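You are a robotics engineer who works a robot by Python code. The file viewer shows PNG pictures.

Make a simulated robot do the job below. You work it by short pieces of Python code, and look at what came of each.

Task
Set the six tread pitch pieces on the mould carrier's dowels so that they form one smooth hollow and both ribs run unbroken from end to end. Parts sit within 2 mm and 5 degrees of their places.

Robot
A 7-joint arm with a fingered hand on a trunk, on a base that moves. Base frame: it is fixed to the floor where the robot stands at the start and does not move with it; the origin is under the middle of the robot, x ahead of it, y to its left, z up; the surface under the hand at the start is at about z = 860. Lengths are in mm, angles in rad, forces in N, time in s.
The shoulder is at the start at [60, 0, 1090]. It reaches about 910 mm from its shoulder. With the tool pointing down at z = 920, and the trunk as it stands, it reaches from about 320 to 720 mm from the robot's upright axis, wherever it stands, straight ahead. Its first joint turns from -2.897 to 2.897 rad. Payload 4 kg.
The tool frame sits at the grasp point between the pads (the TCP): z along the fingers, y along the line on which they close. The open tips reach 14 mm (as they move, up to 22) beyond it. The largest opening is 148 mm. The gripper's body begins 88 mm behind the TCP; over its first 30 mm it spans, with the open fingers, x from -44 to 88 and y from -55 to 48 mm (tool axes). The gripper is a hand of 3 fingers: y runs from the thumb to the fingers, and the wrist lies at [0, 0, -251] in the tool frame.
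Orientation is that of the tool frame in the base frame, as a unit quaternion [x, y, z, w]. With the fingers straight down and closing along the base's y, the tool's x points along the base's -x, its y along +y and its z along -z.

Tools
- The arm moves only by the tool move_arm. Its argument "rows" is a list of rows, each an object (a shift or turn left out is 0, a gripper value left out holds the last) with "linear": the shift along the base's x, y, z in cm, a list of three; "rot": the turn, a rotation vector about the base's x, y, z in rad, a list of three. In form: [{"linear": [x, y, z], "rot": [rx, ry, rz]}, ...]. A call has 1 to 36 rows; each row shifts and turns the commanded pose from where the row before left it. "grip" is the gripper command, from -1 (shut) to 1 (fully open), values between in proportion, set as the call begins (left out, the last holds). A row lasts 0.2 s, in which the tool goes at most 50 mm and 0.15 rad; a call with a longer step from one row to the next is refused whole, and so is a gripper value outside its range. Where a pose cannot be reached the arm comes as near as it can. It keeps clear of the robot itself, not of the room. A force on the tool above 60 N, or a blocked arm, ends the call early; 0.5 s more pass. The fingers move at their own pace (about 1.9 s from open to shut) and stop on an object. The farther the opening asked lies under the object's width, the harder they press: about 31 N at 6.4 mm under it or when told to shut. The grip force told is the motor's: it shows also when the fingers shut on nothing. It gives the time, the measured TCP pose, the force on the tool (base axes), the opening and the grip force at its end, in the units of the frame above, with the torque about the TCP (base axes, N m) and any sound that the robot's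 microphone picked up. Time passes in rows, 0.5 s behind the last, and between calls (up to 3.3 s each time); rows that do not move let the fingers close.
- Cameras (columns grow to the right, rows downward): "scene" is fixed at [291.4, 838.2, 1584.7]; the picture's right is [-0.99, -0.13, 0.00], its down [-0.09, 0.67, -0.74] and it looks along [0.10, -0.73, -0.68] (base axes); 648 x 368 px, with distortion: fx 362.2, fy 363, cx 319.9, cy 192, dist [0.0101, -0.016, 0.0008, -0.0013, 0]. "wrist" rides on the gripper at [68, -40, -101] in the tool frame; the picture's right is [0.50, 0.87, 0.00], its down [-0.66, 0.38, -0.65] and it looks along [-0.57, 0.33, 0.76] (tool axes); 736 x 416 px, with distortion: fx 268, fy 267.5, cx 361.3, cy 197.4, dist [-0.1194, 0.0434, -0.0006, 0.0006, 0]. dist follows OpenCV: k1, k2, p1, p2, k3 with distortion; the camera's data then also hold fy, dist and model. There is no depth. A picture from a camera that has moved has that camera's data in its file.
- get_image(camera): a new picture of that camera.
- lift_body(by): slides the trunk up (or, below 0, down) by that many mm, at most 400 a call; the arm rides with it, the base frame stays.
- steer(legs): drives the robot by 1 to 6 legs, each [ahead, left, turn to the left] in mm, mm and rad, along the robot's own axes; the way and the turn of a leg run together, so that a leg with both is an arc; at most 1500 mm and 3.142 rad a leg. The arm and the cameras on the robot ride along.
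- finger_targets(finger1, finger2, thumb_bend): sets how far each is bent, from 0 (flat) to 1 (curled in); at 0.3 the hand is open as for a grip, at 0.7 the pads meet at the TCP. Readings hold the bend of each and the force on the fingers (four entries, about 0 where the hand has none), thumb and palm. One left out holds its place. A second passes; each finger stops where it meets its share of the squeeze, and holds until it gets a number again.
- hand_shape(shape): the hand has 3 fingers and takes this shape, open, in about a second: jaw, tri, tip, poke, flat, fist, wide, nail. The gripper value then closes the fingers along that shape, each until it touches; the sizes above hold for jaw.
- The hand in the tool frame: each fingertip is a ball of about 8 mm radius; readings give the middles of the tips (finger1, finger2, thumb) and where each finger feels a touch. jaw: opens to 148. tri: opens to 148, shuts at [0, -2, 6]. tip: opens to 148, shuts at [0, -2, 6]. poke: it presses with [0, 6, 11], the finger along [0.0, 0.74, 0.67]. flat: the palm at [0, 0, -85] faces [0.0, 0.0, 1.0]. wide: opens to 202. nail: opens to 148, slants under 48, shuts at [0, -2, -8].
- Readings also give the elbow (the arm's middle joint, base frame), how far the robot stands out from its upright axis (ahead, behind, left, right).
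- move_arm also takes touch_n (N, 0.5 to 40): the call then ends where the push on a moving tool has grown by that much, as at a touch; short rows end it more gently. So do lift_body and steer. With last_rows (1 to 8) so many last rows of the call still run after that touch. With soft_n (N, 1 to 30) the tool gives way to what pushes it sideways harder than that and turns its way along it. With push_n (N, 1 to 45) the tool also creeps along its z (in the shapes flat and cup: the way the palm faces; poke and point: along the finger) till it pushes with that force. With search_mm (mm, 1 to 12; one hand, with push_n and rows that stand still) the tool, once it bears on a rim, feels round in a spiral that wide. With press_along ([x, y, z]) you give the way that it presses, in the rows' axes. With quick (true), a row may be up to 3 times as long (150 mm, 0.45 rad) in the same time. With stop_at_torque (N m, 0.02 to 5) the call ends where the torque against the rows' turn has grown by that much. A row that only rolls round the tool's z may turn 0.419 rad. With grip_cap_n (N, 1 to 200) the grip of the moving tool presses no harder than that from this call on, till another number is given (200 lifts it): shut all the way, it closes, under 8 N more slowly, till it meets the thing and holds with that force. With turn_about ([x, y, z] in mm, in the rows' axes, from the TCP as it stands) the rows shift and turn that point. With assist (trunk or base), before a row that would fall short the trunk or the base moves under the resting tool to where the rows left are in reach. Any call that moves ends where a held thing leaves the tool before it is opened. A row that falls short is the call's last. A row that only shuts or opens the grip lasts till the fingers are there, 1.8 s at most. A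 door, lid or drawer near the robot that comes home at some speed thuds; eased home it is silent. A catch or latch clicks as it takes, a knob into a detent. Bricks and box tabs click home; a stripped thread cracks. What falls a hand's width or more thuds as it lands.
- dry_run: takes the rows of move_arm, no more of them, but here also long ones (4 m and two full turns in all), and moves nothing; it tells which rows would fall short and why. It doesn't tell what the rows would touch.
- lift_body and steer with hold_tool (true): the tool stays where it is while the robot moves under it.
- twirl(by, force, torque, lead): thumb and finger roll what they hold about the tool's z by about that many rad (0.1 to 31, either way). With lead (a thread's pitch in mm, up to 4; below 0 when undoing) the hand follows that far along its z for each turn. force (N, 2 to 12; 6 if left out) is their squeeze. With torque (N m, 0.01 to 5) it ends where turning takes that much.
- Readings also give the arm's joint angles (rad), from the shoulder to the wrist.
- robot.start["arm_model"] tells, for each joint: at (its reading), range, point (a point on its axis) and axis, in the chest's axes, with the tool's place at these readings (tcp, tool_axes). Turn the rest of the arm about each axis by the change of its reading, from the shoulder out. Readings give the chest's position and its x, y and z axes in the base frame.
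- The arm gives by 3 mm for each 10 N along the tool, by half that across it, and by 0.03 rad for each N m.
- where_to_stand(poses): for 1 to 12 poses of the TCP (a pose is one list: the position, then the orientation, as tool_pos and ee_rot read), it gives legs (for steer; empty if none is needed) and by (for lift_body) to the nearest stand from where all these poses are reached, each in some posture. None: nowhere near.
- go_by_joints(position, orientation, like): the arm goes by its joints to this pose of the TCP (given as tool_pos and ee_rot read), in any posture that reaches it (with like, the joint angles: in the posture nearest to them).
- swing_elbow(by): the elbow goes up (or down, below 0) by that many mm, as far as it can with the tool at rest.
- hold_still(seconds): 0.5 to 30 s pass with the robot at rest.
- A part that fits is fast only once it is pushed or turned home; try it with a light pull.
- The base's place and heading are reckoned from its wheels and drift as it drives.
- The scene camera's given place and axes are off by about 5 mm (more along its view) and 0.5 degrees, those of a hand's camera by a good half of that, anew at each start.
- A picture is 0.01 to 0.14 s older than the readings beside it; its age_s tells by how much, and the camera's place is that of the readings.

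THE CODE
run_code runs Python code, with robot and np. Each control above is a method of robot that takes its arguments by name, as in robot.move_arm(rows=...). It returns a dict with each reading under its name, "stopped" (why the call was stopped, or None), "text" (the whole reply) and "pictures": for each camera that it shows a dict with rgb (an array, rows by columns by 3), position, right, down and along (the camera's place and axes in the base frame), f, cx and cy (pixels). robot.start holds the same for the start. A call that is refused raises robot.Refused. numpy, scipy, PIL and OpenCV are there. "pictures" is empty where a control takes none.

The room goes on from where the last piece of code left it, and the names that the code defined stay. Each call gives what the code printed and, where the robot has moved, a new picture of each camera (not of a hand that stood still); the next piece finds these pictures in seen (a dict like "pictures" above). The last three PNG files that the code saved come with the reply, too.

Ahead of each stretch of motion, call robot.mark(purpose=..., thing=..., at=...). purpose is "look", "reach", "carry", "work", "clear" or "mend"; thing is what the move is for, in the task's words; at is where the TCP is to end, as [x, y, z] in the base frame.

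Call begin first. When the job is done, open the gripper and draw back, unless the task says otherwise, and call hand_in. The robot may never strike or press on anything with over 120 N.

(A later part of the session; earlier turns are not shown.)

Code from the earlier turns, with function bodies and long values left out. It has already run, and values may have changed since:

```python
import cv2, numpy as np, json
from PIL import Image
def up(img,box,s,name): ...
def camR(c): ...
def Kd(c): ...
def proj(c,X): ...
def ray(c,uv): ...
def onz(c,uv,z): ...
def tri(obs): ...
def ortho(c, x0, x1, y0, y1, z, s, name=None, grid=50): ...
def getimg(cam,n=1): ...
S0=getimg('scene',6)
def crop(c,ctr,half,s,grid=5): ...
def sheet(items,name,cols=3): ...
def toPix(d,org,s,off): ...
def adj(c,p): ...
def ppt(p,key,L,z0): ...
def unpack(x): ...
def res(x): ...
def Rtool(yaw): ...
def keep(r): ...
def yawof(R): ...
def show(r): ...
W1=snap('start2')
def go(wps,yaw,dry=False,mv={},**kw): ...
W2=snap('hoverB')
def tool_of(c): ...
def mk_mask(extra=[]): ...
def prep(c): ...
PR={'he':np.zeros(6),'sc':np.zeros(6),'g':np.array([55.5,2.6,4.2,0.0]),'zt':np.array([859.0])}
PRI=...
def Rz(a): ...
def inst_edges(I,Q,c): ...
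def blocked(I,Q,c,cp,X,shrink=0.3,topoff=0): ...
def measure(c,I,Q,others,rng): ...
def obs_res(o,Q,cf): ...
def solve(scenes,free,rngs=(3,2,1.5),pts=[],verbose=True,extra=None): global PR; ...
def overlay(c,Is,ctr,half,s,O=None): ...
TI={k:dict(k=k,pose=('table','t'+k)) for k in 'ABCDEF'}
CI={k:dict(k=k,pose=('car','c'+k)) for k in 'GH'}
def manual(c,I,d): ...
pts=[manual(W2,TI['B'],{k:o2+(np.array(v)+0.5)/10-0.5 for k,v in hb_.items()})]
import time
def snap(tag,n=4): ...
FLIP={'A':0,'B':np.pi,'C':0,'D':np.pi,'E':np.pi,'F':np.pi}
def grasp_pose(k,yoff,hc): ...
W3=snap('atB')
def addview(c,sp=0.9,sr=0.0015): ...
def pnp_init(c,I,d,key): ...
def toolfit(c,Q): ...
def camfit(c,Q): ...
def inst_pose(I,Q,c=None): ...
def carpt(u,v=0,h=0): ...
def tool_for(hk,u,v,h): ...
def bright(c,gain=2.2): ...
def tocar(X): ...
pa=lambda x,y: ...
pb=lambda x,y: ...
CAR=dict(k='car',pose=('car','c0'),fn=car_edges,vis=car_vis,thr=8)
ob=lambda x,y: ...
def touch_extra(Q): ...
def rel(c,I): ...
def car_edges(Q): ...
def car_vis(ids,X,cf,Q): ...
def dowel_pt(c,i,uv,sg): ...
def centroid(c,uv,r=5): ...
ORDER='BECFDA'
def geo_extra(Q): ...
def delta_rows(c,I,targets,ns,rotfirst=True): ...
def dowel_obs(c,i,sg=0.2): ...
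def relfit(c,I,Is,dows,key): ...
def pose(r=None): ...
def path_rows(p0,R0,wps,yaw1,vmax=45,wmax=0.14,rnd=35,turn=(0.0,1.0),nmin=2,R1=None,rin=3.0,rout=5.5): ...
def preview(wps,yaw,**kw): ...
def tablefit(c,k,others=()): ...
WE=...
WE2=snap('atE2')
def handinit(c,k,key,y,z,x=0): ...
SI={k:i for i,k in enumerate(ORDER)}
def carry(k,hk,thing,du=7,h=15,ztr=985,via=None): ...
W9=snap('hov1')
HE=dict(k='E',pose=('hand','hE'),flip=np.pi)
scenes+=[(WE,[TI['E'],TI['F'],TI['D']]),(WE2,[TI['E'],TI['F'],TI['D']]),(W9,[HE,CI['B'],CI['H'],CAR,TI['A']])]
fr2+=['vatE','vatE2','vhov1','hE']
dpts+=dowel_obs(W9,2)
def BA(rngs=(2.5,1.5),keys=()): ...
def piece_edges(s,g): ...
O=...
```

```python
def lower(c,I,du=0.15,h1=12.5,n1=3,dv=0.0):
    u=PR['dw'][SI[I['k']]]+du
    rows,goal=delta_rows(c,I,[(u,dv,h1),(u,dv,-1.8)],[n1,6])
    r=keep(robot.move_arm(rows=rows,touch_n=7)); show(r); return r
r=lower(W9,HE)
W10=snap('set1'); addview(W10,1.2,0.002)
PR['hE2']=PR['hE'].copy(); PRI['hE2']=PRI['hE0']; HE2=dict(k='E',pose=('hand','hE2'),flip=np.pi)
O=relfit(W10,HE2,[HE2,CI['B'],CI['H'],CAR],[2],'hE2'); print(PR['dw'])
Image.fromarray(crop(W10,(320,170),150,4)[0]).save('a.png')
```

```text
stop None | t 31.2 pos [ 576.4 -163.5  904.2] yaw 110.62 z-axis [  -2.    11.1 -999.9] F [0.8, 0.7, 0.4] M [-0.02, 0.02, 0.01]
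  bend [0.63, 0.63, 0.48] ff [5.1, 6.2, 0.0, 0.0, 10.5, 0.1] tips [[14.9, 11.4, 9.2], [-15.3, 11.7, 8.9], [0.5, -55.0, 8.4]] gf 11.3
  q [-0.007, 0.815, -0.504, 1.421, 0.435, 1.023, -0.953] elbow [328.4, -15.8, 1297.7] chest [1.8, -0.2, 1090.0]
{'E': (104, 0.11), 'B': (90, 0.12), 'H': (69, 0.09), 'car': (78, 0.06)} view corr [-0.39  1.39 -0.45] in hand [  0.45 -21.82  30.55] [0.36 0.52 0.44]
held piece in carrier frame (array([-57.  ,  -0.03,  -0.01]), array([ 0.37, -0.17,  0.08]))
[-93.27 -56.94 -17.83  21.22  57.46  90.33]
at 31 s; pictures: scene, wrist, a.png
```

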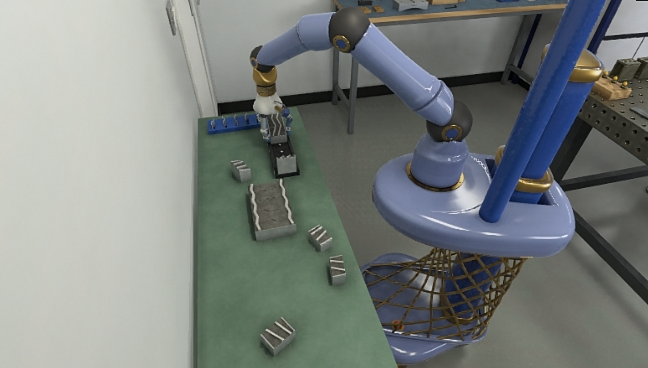

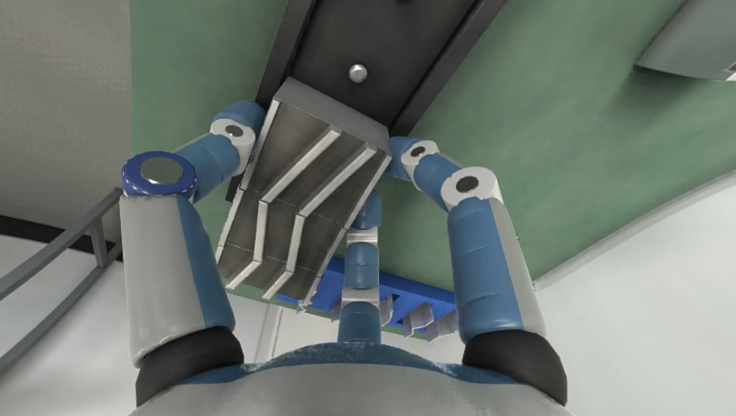

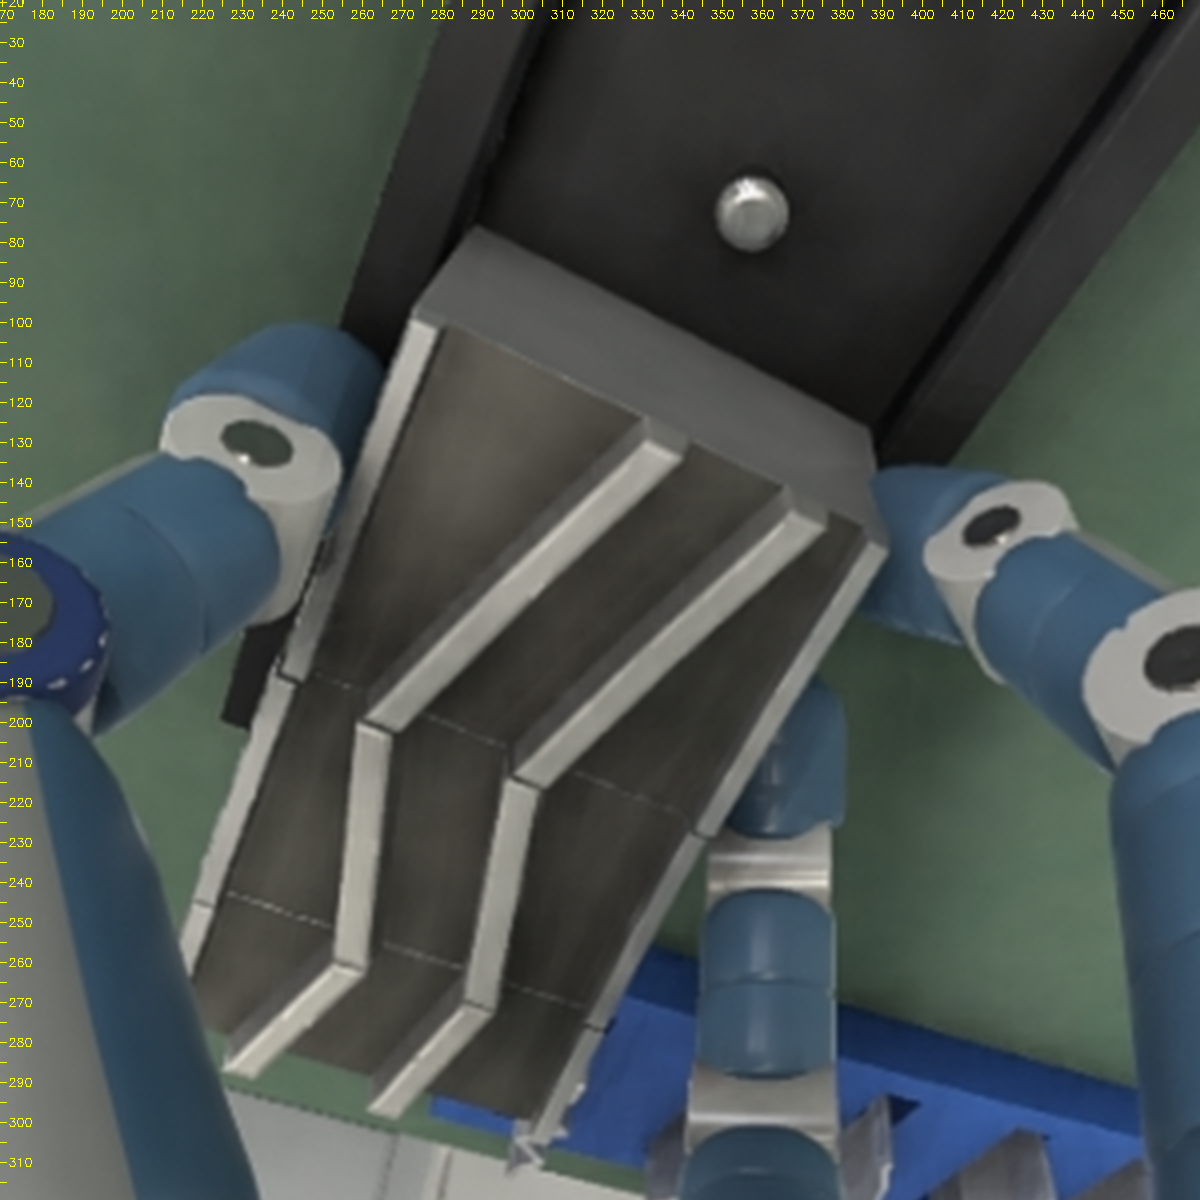

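```python
t=[crop(W2,(305,232),30,8),crop(W3,(295,280),30,8),crop(W1,(410,115),20,12),crop(S0,(295,228),20,12),crop(W2,(205,35),30,8),crop(W1,(308,100),20,12)]
print([a[1] for a in t]); sheet([a[0] for a in t],'a.png')
ortho(camfit(W1,PR),250,850,-400,620,PR['zt'][0],1.4,'b.png');
ortho(camfit(S0,PR),250,850,-400,620,PR['zt'][0],1.4,'c.png');
```

```text
[(275, 202), (265, 250), (390, 95), (275, 208), (175, 5), (288, 80)]
at 31 s; pictures: a.png, b.png, c.png
```

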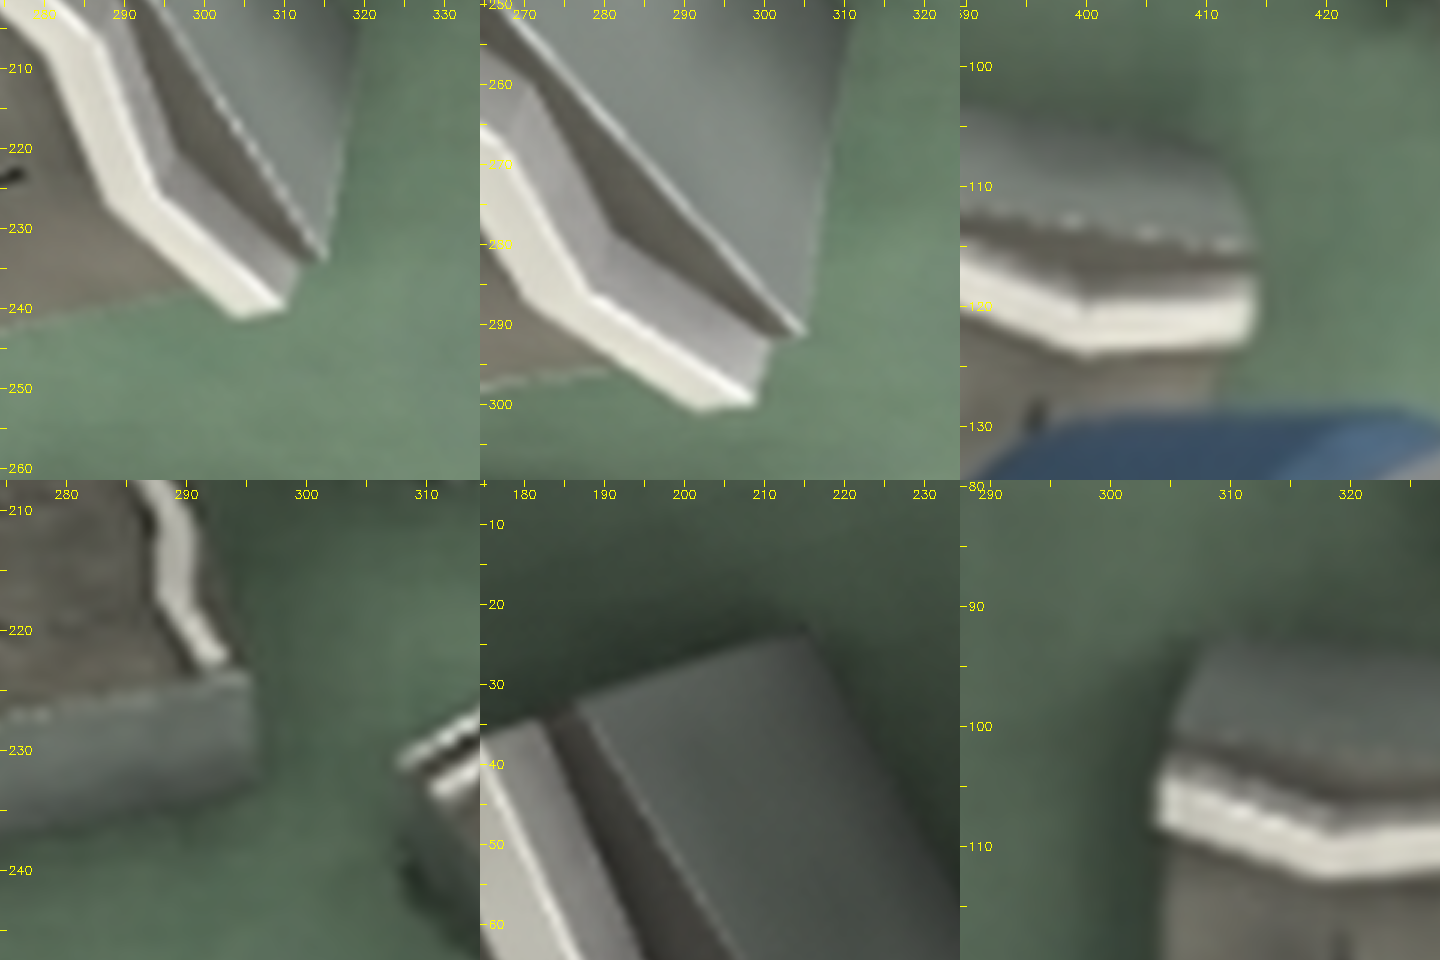

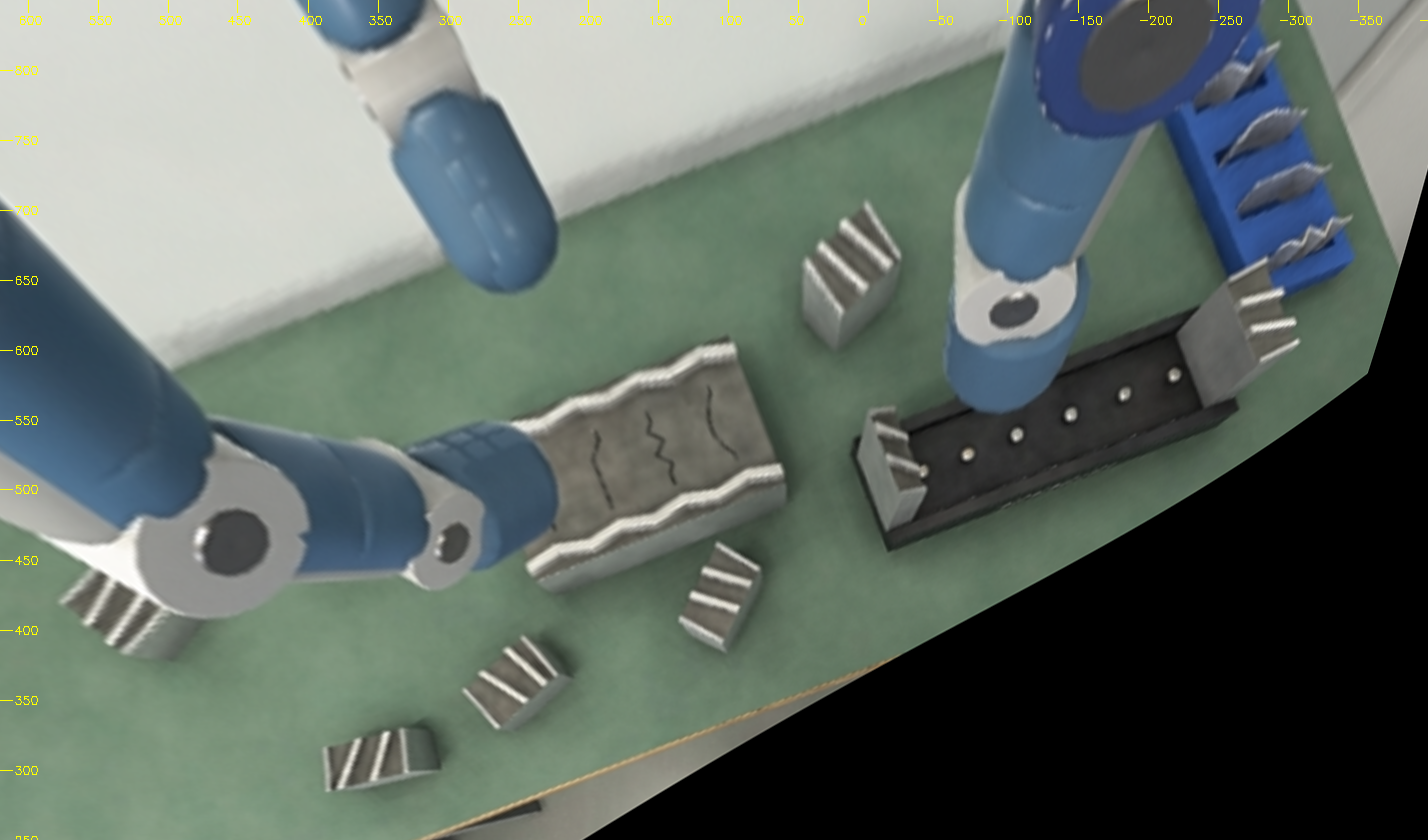

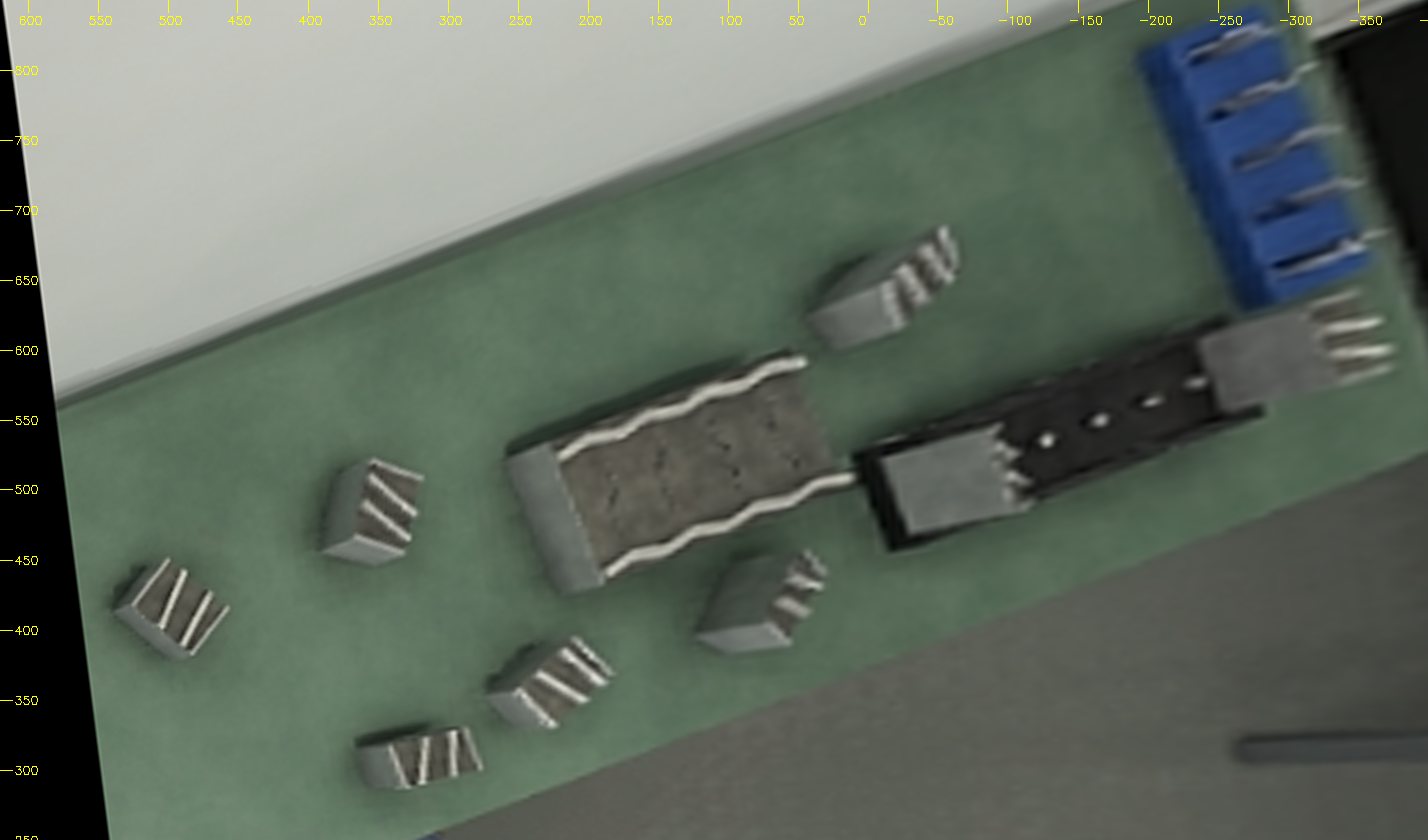

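```python
def tp_(org,s,off,p): return np.array([org[0]+(p[0]-off[0]+0.5)/s-0.5,org[1]+(p[1]-off[1]+0.5)/s-0.5])
cs_=[camfit(c,PR) for c in (W2,W3,W1,S0)]
corner=tri([(cs_[0],tp_((275,202),8,(0,0),(326,260))),(cs_[1],tp_((265,250),8,(480,0),(806,335))),(cs_[2],tp_((390,95),12,(960,0),(1256,248))),(cs_[3],tp_((275,208),12,(0,480),(248,678)))])
rib=tri([(cs_[0],tp_((275,202),8,(0,0),(287,307))),(cs_[1],tp_((265,250),8,(480,0),(757,403))),(cs_[2],tp_((390,95),12,(960,0),(1255,290))),(cs_[3],tp_((275,208),12,(0,480),(228,655)))])
c2=tri([(cs_[0],tp_((175,5),8,(480,480),(578,703))),(cs_[2],tp_((288,80),12,(960,480),(1172,725)))])
print(corner,rib,c2)
def finger_axis(r,ang):
    d=np.array([np.cos(ang),np.sin(ang),0]); k=np.interp(r,[12,25,45,82],[12,10,6,-2]); 
    P_=np.array([[r,6],[r+k,-7],[np.interp(r,[12,25,82],[43,46,62]),-39]])
    t=np.linspace(0,2,21); q=np.stack([np.interp(t,[0,1,2],P_[:,i]) for i in range(2)],1)
    return q[:,:1]*d+np.c_[np.zeros((21,2)),q[:,1]]
c0=corner[0]; e1=(c2[0]-c0)*[1,1,0]; e1/=np.linalg.norm(e1); e2=np.array([-e1[1],e1[0],0])
def boxd(X,lo,hi): return np.linalg.norm(np.maximum(np.maximum(lo-X,X-hi),0),axis=1)
p,yaw=grasp_pose('C',29.5,21.5); print(p,e1,e2)
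for rr in (31,27,23,13):
    X=p+finger_axis(rr,np.radians(30))@Rtool(yaw).T; Y=np.c_[(X-c0)@e1,(X-c0)@e2,X[:,2]]
    print(rr,boxd(Y,np.array([0,0,850]),np.array([180,110,c0[2]])).min(),boxd(Y,np.array([0,(rib[0]-c0)@e2-1.5,850]),np.array([180,110,rib[0][2]])).min())
```

```text
(array([424.71, 222.98, 894.75]), [array([-0.1, -0.3]), array([-0.3, -0.2]), array([0.2, 0.3]), array([ 0.2, -0. ])]) (array([428.29, 223.51, 901.76]), [array([ 0. , -0.2]), array([-0.1, -0.2]), array([-0.1,  0.5]), array([0.3, 0. ])]) (array([487.76,  59.  , 896.74]), [array([0., 0.]), array([-0.,  0.])])
[379.72 221.08 885.23] [ 0.36 -0.93  0.  ] [0.93 0.36 0.  ]
31 8.365146626392281 8.263489136642125
27 10.09107832939117 9.74286581220609
23 12.040123795894527 11.332946409212372
13 17.39381521661119 15.663149812963939
at 31 s; pictures: none, as the robot has not moved
```

```python
def release(k,thing,f,t,tag,dow,nb):
    p0,_=pose()
    robot.mark(purpose='clear',thing=thing,at=[float(p0[0]),float(p0[1]),float(p0[2])])
    r=keep(robot.finger_targets(finger1=f,finger2=f,thumb_bend=t)); show(r)
    c=snap(tag); addview(c,1.2,0.002)
    key='c'+k; PR[key]=np.array([PR['dw'][SI[k]],0,FLIP[k]]); PRI[key]=(PR[key].copy(),np.array([1,1,0.03])); CI[k]=dict(k=k,pose=('car',key))
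    Is=[CI[k]]+[CI[j] for j in nb]+[CAR]; dp=sum([dowel_obs(c,i) for i in dow],[])
    O=solve([(c,Is)],['v'+tag,key],rngs=(3.5,2,1.5),pts=dp,verbose=False)
    print(k,'seated: du,dv',PR[key][:2]-[PR['dw'][SI[k]],0],'yaw',np.degrees(PR[key][2]-FLIP[k]),{o['I']['k']:round(float(np.median(np.abs(obs_res(o,PR,camfit(c,PR))*o['sig']))),2) for o in O})
    scenes.append((c,Is)); fr2.extend(['v'+tag,key]); dpts.extend(dp)
    return c
W11=release('E','second tread pitch piece',0.575,0.35,'rel1',[2],'BH')
Image.fromarray(crop(W11,(320,170),150,4)[0]).save('a.png')
p0,R0=pose(); pC,yaw=grasp_pose('C',32.5,21.5); ph=pC+[0,0,42]
wps=[np.r_[p0[:2],p0[2]+25]+R0[:,1]*3,np.r_[p0[:2],982]+R0[:,1]*3,np.r_[ph[:2],972],ph]; kw=dict(turn=(50,45),rnd=35,rout=4.0)
if preview(wps,yaw,**kw) and abs(PR['cE'][1])<1.5:
    robot.mark(purpose='reach',thing='third tread pitch piece',at=[float(a) for a in pC])
    r=go(wps,yaw,**kw)
    r=keep(robot.finger_targets(finger1=0.68,finger2=0.68)); show(r)
    WC=snap('hovC'); O=tablefit(WC,'C')
    Image.fromarray(overlay(WC,[TI['C']],(340,120),120,4,O)).save('b.png')
```

```text
stop None | t 32.4 pos [ 576.9 -163.7  902.8] yaw 110.62 z-axis [  -4.8   10.6 -999.9] F [-0.2, 0.6, 0.4] M [-0.03, -0.02, -0.03]
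  bend [0.57, 0.57, 0.36] ff [0.0, 0.0, 0.0, 0.0, 0.0, 0.0] tips [[27.0, 15.3, 5.9], [-27.2, 15.4, 6.4], [0.8, -74.7, 6.0]] gf 0.2
  q [-0.005, 0.817, -0.503, 1.422, 0.435, 1.021, -0.953] elbow [327.9, -18.2, 1297.2] chest [1.7, -0.3, 1090.0]
E seated: du,dv [-0.36  0.25] yaw -0.20809330926818442 {'E': 0.12, 'B': 0.12, 'H': 0.12, 'car': 0.07}
[[579, -164, 917, 111], [580, -163, 946, 111], [572, -148, 981, 105], [552, -109, 981, 98], [532, -70, 980, 91], [512, -32, 979, 85], [492, 7, 978, 78], [472, 45, 977, 71], [452, 84, 976, 64], [432, 123, 975, 57], [412, 161, 974, 51], [392, 200, 972, 44], [382, 219, 954, 42], [382, 219, 935, 42], [382, 219, 927, 42]]
every row is in reach
fingertips at the last pose, as now bent (base frame): [[412.0, 226.0, 922.0], [371.0, 189.0, 922.0], [331.0, 276.0, 922.0]]
stop None | t 35.8 pos [381.8 219.7 926.7] yaw 41.84 z-axis [    3.3    -3.  -1000. ] F [-0.6, 0.4, -1.5] M [0.0, 0.03, 0.03]
  bend [0.57, 0.57, 0.36] ff [0.0, 0.0, 0.0, 0.0, 0.0, 0.1] tips [[28.1, 15.6, 5.6], [-27.2, 15.4, 6.4], [0.8, -74.7, 6.0]] gf 0.0
  q [-1.237, 0.438, -0.756, 2.073, 0.419, 0.784, 1.068] elbow [138.6, 149.8, 1386.3] chest [1.6, -0.2, 1089.9]
stop None | t 36.7 pos [382.2 220.  926.7] yaw 41.84 z-axis [    3.3    -3.  -1000. ] F [-0.7, 0.8, 0.2] M [0.0, 0.01, 0.0]
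  bend [0.68, 0.68, 0.36] ff [0.1, 0.1, 0.0, 0.1, 0.0, 0.0] tips [[10.0, 6.1, 6.1], [-9.9, 6.0, 6.6], [0.8, -74.7, 6.0]] gf 0.2
  q [-1.236, 0.44, -0.754, 2.072, 0.419, 0.784, 1.068] elbow [138.3, 149.2, 1383.0] chest [1.6, -0.1, 1089.9]
piece in tool frame [ -0.3  -31.86  69.37] yaw diff 0.1699296647361166 corr [-1.21  1.53 -0.63]
at 37 s; pictures: scene, wrist, a.png, b.png
```

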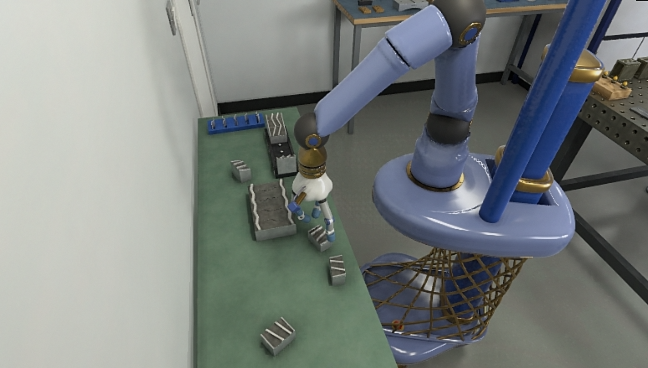

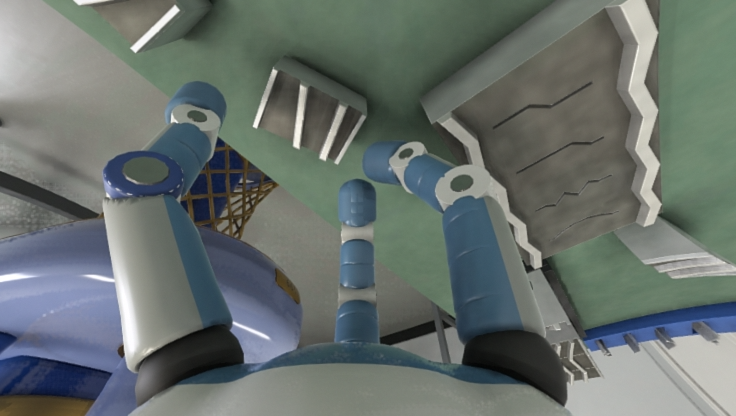

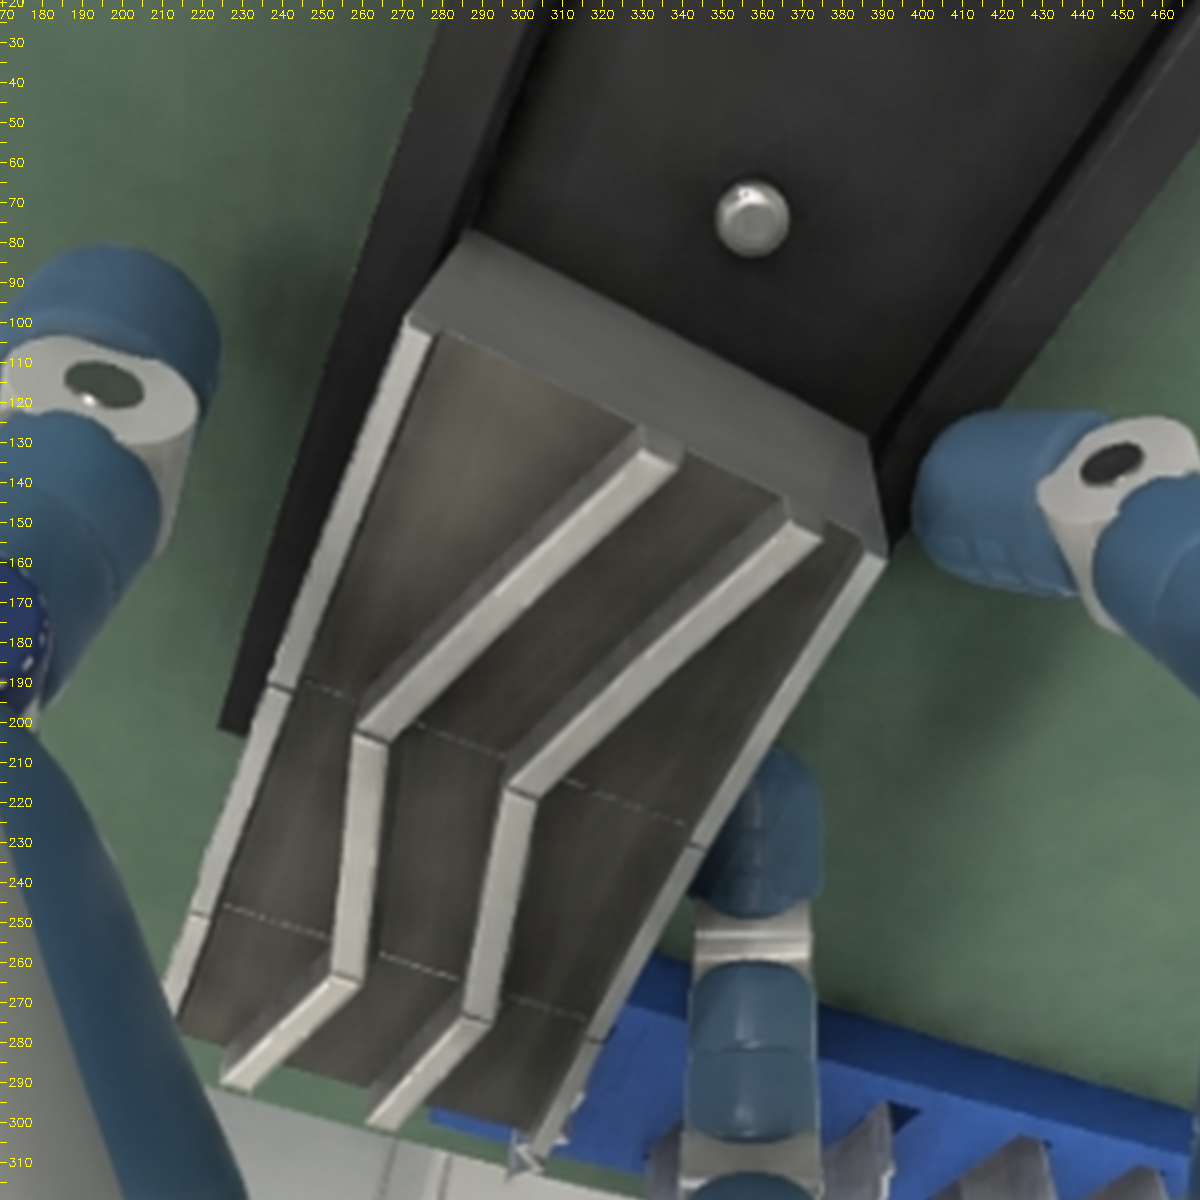

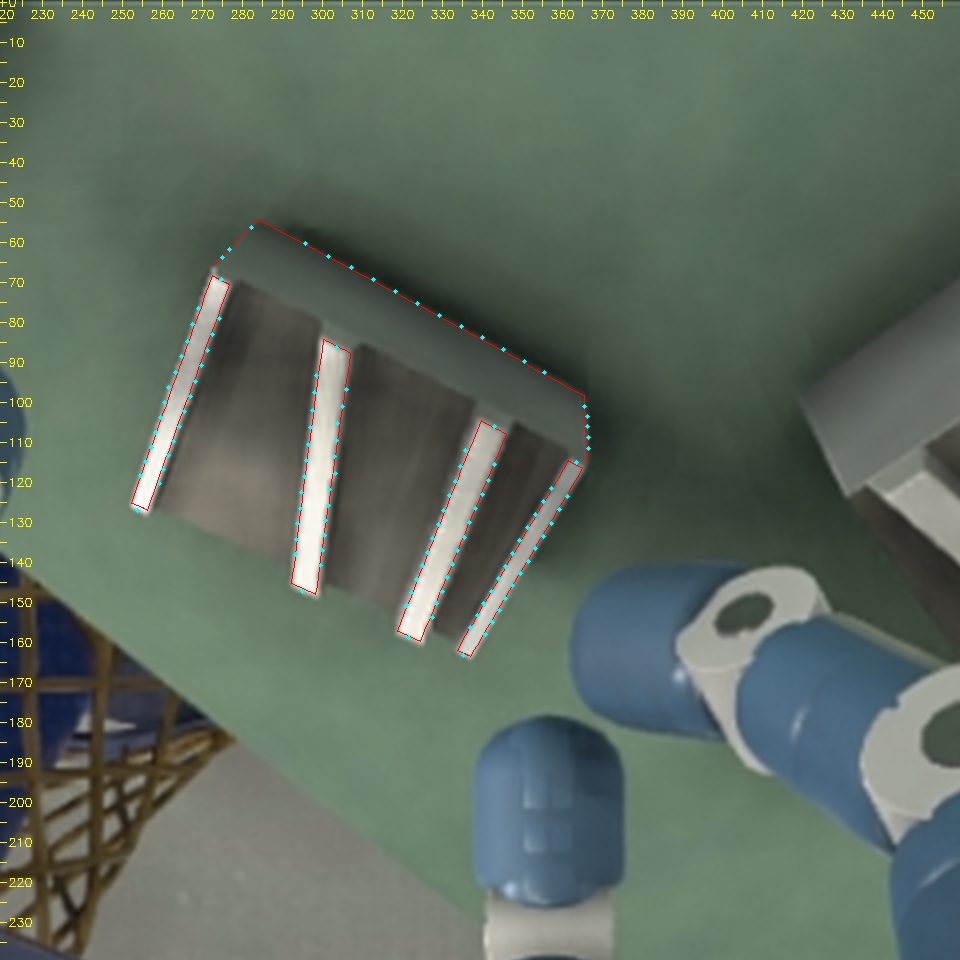

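```python
tp,tR=toolfit(WC,PR); pe,_=inst_pose(TI['C'],PR,WC); e=tR.T@(pe-tp)
d=tR@np.array([e[0],e[1]+32.5,e[2]-28.3]); print(d)
r=keep(robot.move_arm(rows=[{'linear':[float(a) for a in d*f/10]} for f in (0.2,0.3,0.3,0.2)],touch_n=4)); show(r)
WC2=snap('atC'); O=tablefit(WC2,'C')
tp,tR=toolfit(WC2,PR); e=tR.T@(pe-tp)
if r['stopped'] is None and abs(e[0])<1.8 and abs(e[2]-28.3)<2.5:
    r=keep(robot.finger_targets(thumb_bend=0.445)); show(r); print(r.get('touch'))
    WC3=snap('gripC'); HC0,O=handinit(WC3,'C','hC0',-24.5,e[2])
    Image.fromarray(overlay(WC3,[HC0],(340,150),120,4,O)).save('a.png')
```

```text
[  0.19  -0.86 -41.07]
stop None | t 38.7 pos [382.1 217.6 887.1] yaw 41.84 z-axis [    1.4    -3.7 -1000. ] F [-1.2, 0.4, -0.7] M [0.02, 0.0, 0.01]
  bend [0.68, 0.68, 0.36] ff [0.0, 0.0, 0.1, 0.0, 0.1, 0.0] tips [[10.0, 6.1, 6.1], [-9.9, 6.0, 6.6], [0.8, -74.7, 6.0]] gf 0.1
  q [-1.166, 0.52, -0.675, 2.101, 0.506, 0.684, 0.995] elbow [156.5, 170.2, 1368.9] chest [1.7, -0.1, 1089.9]
piece in tool frame [  0.58 -32.15  28.84] yaw diff 0.19146360603471635 corr [-1.37  1.4   0.91]
stop None | t 40.0 pos [381.7 218.1 887.3] yaw 41.84 z-axis [    3.3    -3.  -1000. ] F [0.3, -0.9, 1.4] M [-0.03, 0.01, 0.01]
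  bend [0.67, 0.67, 0.45] ff [9.0, 9.5, 0.0, 0.0, 17.9, 0.1] tips [[9.7, 9.5, 6.7], [-10.9, 7.8, 7.5], [0.8, -58.5, 7.2]] gf 17.9
  q [-1.168, 0.518, -0.675, 2.101, 0.504, 0.684, 0.995] elbow [155.6, 167.6, 1370.0] chest [1.7, -0.2, 1089.9]
[[10.7, 2.7, 7.4], [-10.7, 3.0, 7.0], [0.4, -52.8, 5.1]]
in hand [  0.78 -25.25  29.17] [ 0.21 -0.44  0.2 ] [(106, 0.14)]
at 40 s; pictures: scene, wrist, a.png
```

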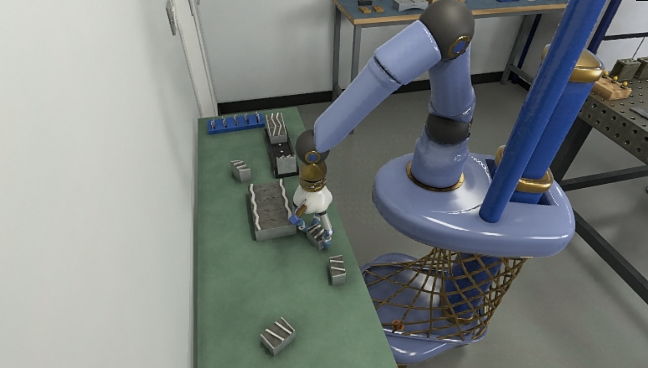

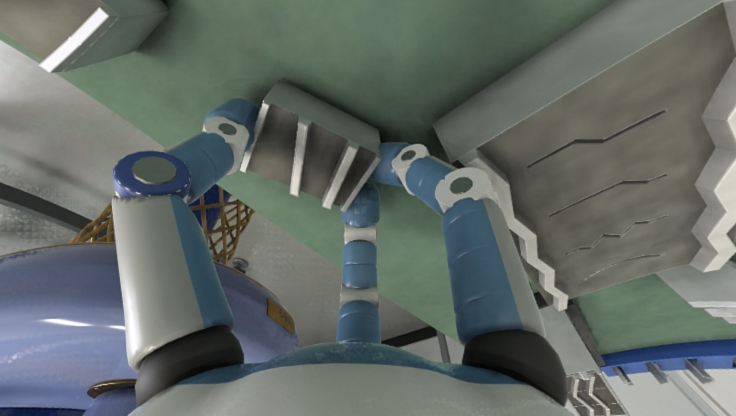

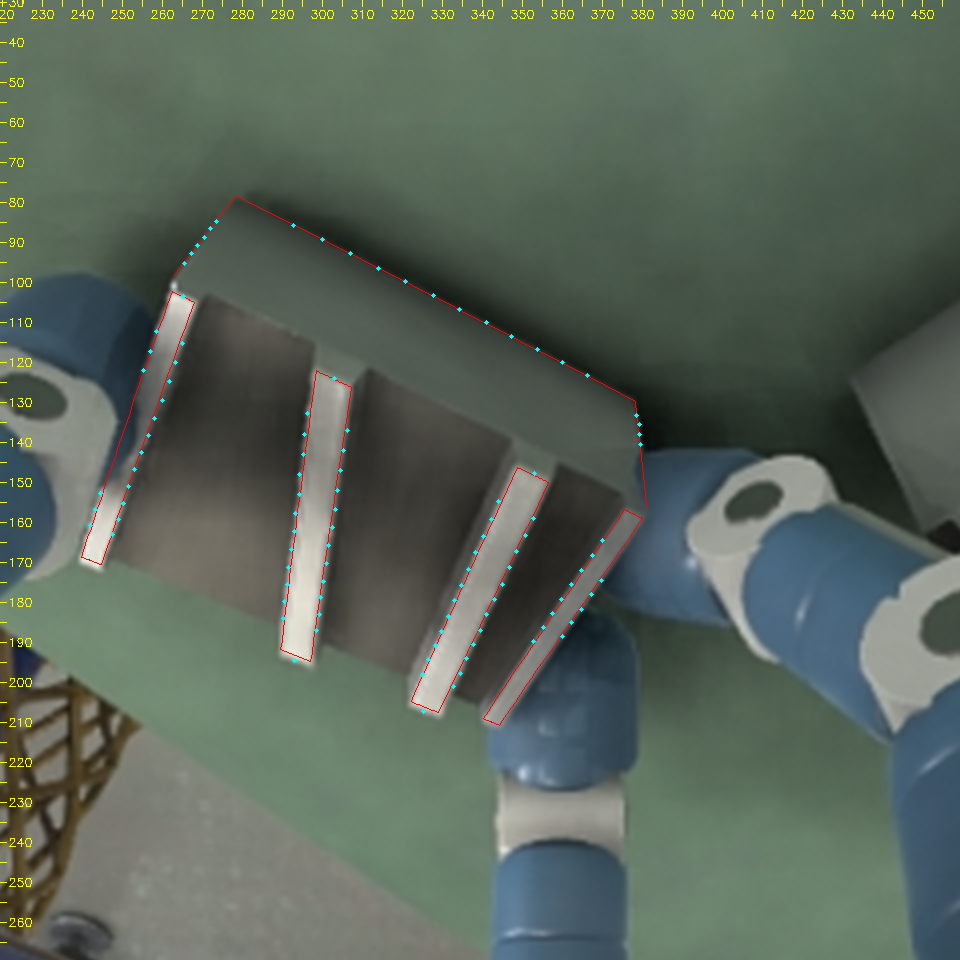

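```python
def hoverfit(k,tag,nb,dows,extraI=[]):
    c=snap(tag); addview(c,1.2,0.002); key='h'+k
    PR[key]=PR[key+'0'].copy(); PRI[key]=PRI[key+'0']; I=dict(k=k,pose=('hand',key),flip=FLIP[k])
    Is=[I]+[CI[j] for j in nb]+[CAR]
    O=relfit(c,I,Is,dows,key)
    scenes.append((c,Is+extraI)); fr2.extend(['v'+tag,key]); dpts.extend(sum([dowel_obs(c,i) for i in dows],[]))
    return c,I,Is,O
def addtable(c,ks):
    PRI['v'+c['tag']]=(np.zeros(6),np.array([1.]*3+[0.0015]*3)); scenes.append((c,[TI[k] for k in ks])); fr2.append('v'+c['tag'])
r=carry('C','hC0','third tread pitch piece',du=6)
W12,HC,Is,O=hoverfit('C','hov2','EBH',[3,4])
addtable(WC,'CD'); addtable(WC2,'CD')
t0=time.time(); O=BA(rngs=(2,1.5),keys=['sC','sF','sD','tF','tD','tA']); print(time.time()-t0); print(rel(W12,HC))
Image.fromarray(overlay(W12,Is,(330,150),150,4,O)).save('a.png')
```

```text
[[382, 217, 902, 42], [382, 217, 931, 43], [386, 209, 974, 51], [406, 173, 985, 59], [427, 135, 985, 66], [449, 96, 985, 74], [470, 57, 985, 81], [491, 19, 985, 89], [512, -20, 985, 96], [533, -59, 985, 104], [551, -92, 979, 111], [559, -109, 956, 111], [562, -115, 936, 111], [563, -119, 923, 111], [564, -121, 918, 111]]
every row is in reach
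fingertips at the last pose, as now bent (base frame): [[568.0, -107.0, 911.0], [575.0, -127.0, 911.0], [509.0, -140.0, 911.0]]
stop None | t 43.3 pos [ 563.1 -119.   916.6] yaw 110.36 z-axis [   7.1   -7.4 -999.9] F [-0.2, -0.3, -2.1] M [0.02, -0.05, 0.02]
  bend [0.67, 0.67, 0.46] ff [8.6, 9.3, 0.0, 0.0, 17.9, 0.1] tips [[9.7, 9.5, 6.7], [-10.9, 7.8, 7.5], [0.8, -58.5, 7.2]] gf 17.9
  q [-0.141, 0.724, -0.545, 1.56, 0.422, 0.965, -0.887] elbow [307.2, 16.0, 1319.4] chest [1.8, -0.3, 1089.5]
{'C': (93, 0.13), 'E': (99, 0.14), 'B': (86, 0.12), 'H': (44, 0.12), 'car': (82, 0.12)} view corr [-0.51 -0.28  0.7 ] in hand [  0.99 -25.54  29.58] [ 0.   -0.07  0.56]
held piece in carrier frame (array([-10.28,   0.38,  13.33]), array([-0.26,  0.5 ,  0.16]))
he [ 1.553  1.47  -1.275 -0.003  0.001  0.002]
zt [857.763]
car [ 536.051 -118.392    1.936  873.657]
dw [-93.149 -56.996 -17.913  21.158  57.211  90.155]
gap [0.805]
g [55.892  2.333  3.823  2.053  0.791]
sC [ 35.153  31.453  29.206 -16.857 -13.105   0.175   9.749]
sF [ 41.388  31.829  29.035 -16.875 -10.026   1.757  13.502]
sD [ 29.131  38.915  32.642  -5.137 -16.814  16.757   2.247]
tF [412.176 505.467  -0.696]
tD [308.703 334.802   0.235]
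tA [630.833  14.902   0.774]
82.51571559906006
(array([-10.56,   0.6 ,  13.28]), array([ 0.27,  0.77, -0.08]))
at 43 s; pictures: scene, wrist, a.png
```

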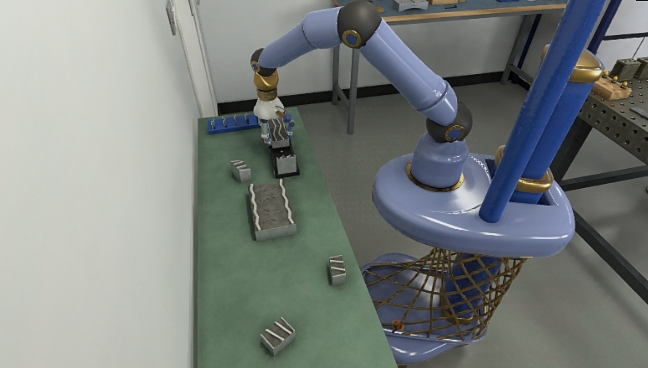

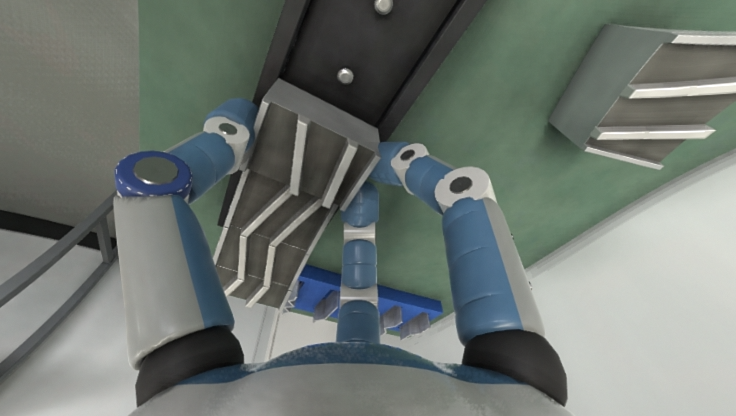

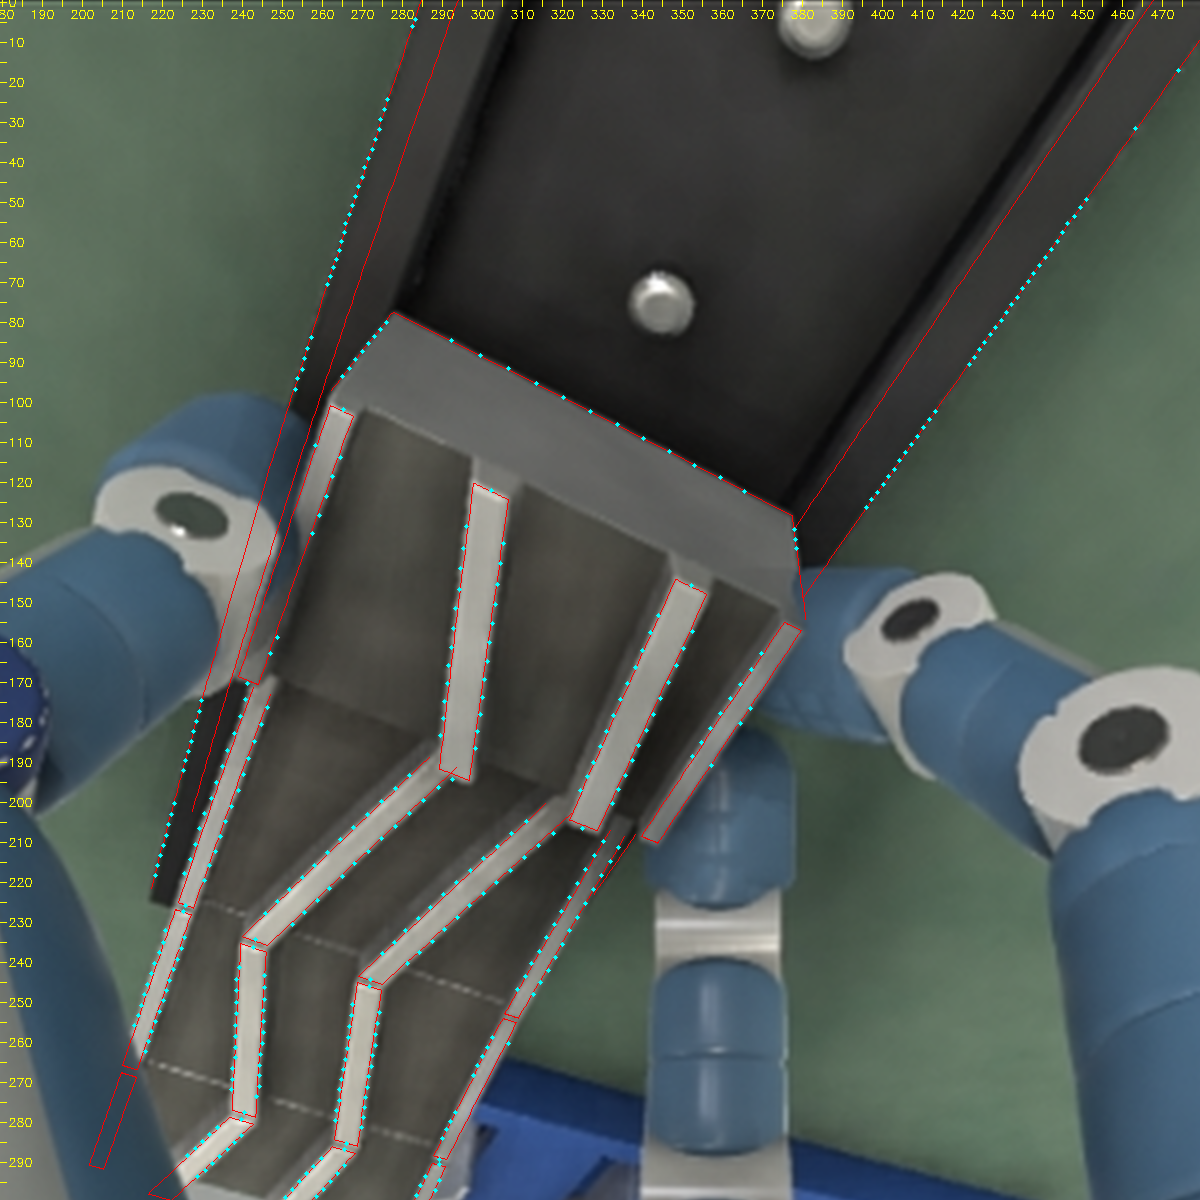

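```python
def setcheck(k,tag,nb,dows):
    c=snap(tag); addview(c,1.2,0.002); key='h'+k+'s'
    PR[key]=PR['h'+k].copy(); PRI[key]=PRI['h'+k]; I=dict(k=k,pose=('hand',key),flip=FLIP[k])
    O=relfit(c,I,[I]+[CI[j] for j in nb]+[CAR],dows,key); print('slot u',PR['dw'][SI[k]])
    Image.fromarray(crop(c,(320,170),150,4)[0]).save('a.png'); return c,I
r=lower(W12,HC,du=0.0)
W13,HCs=setcheck('C','set2','EBH',[3,4])
```

```text
stop None | t 45.4 pos [ 566.3 -124.8  903.4] yaw 110.36 z-axis [    8.9    -1.3 -1000. ] F [-0.3, 0.1, 0.2] M [0.03, 0.02, 0.03]
  bend [0.67, 0.67, 0.46] ff [8.4, 9.0, 0.0, 0.0, 18.1, 0.0] tips [[9.9, 6.9, 7.4], [-11.0, 6.9, 5.9], [0.8, -58.5, 7.2]] gf 17.8
  q [-0.108, 0.756, -0.524, 1.543, 0.438, 0.951, -0.909] elbow [316.5, 9.5, 1313.0] chest [1.6, -0.2, 1089.6]
{'C': (95, 0.1), 'E': (100, 0.14), 'B': (70, 0.1), 'H': (34, 0.1), 'car': (81, 0.07)} view corr [ 0.11  0.96 -0.81] in hand [  0.84 -26.16  29.42] [ 0.36 -0.02  0.27]
held piece in carrier frame (array([-18.04,   0.19,  -0.15]), array([-0.11,  0.22, -0.16]))
slot u -17.913399003222892
at 45 s; pictures: scene, wrist, a.png
```

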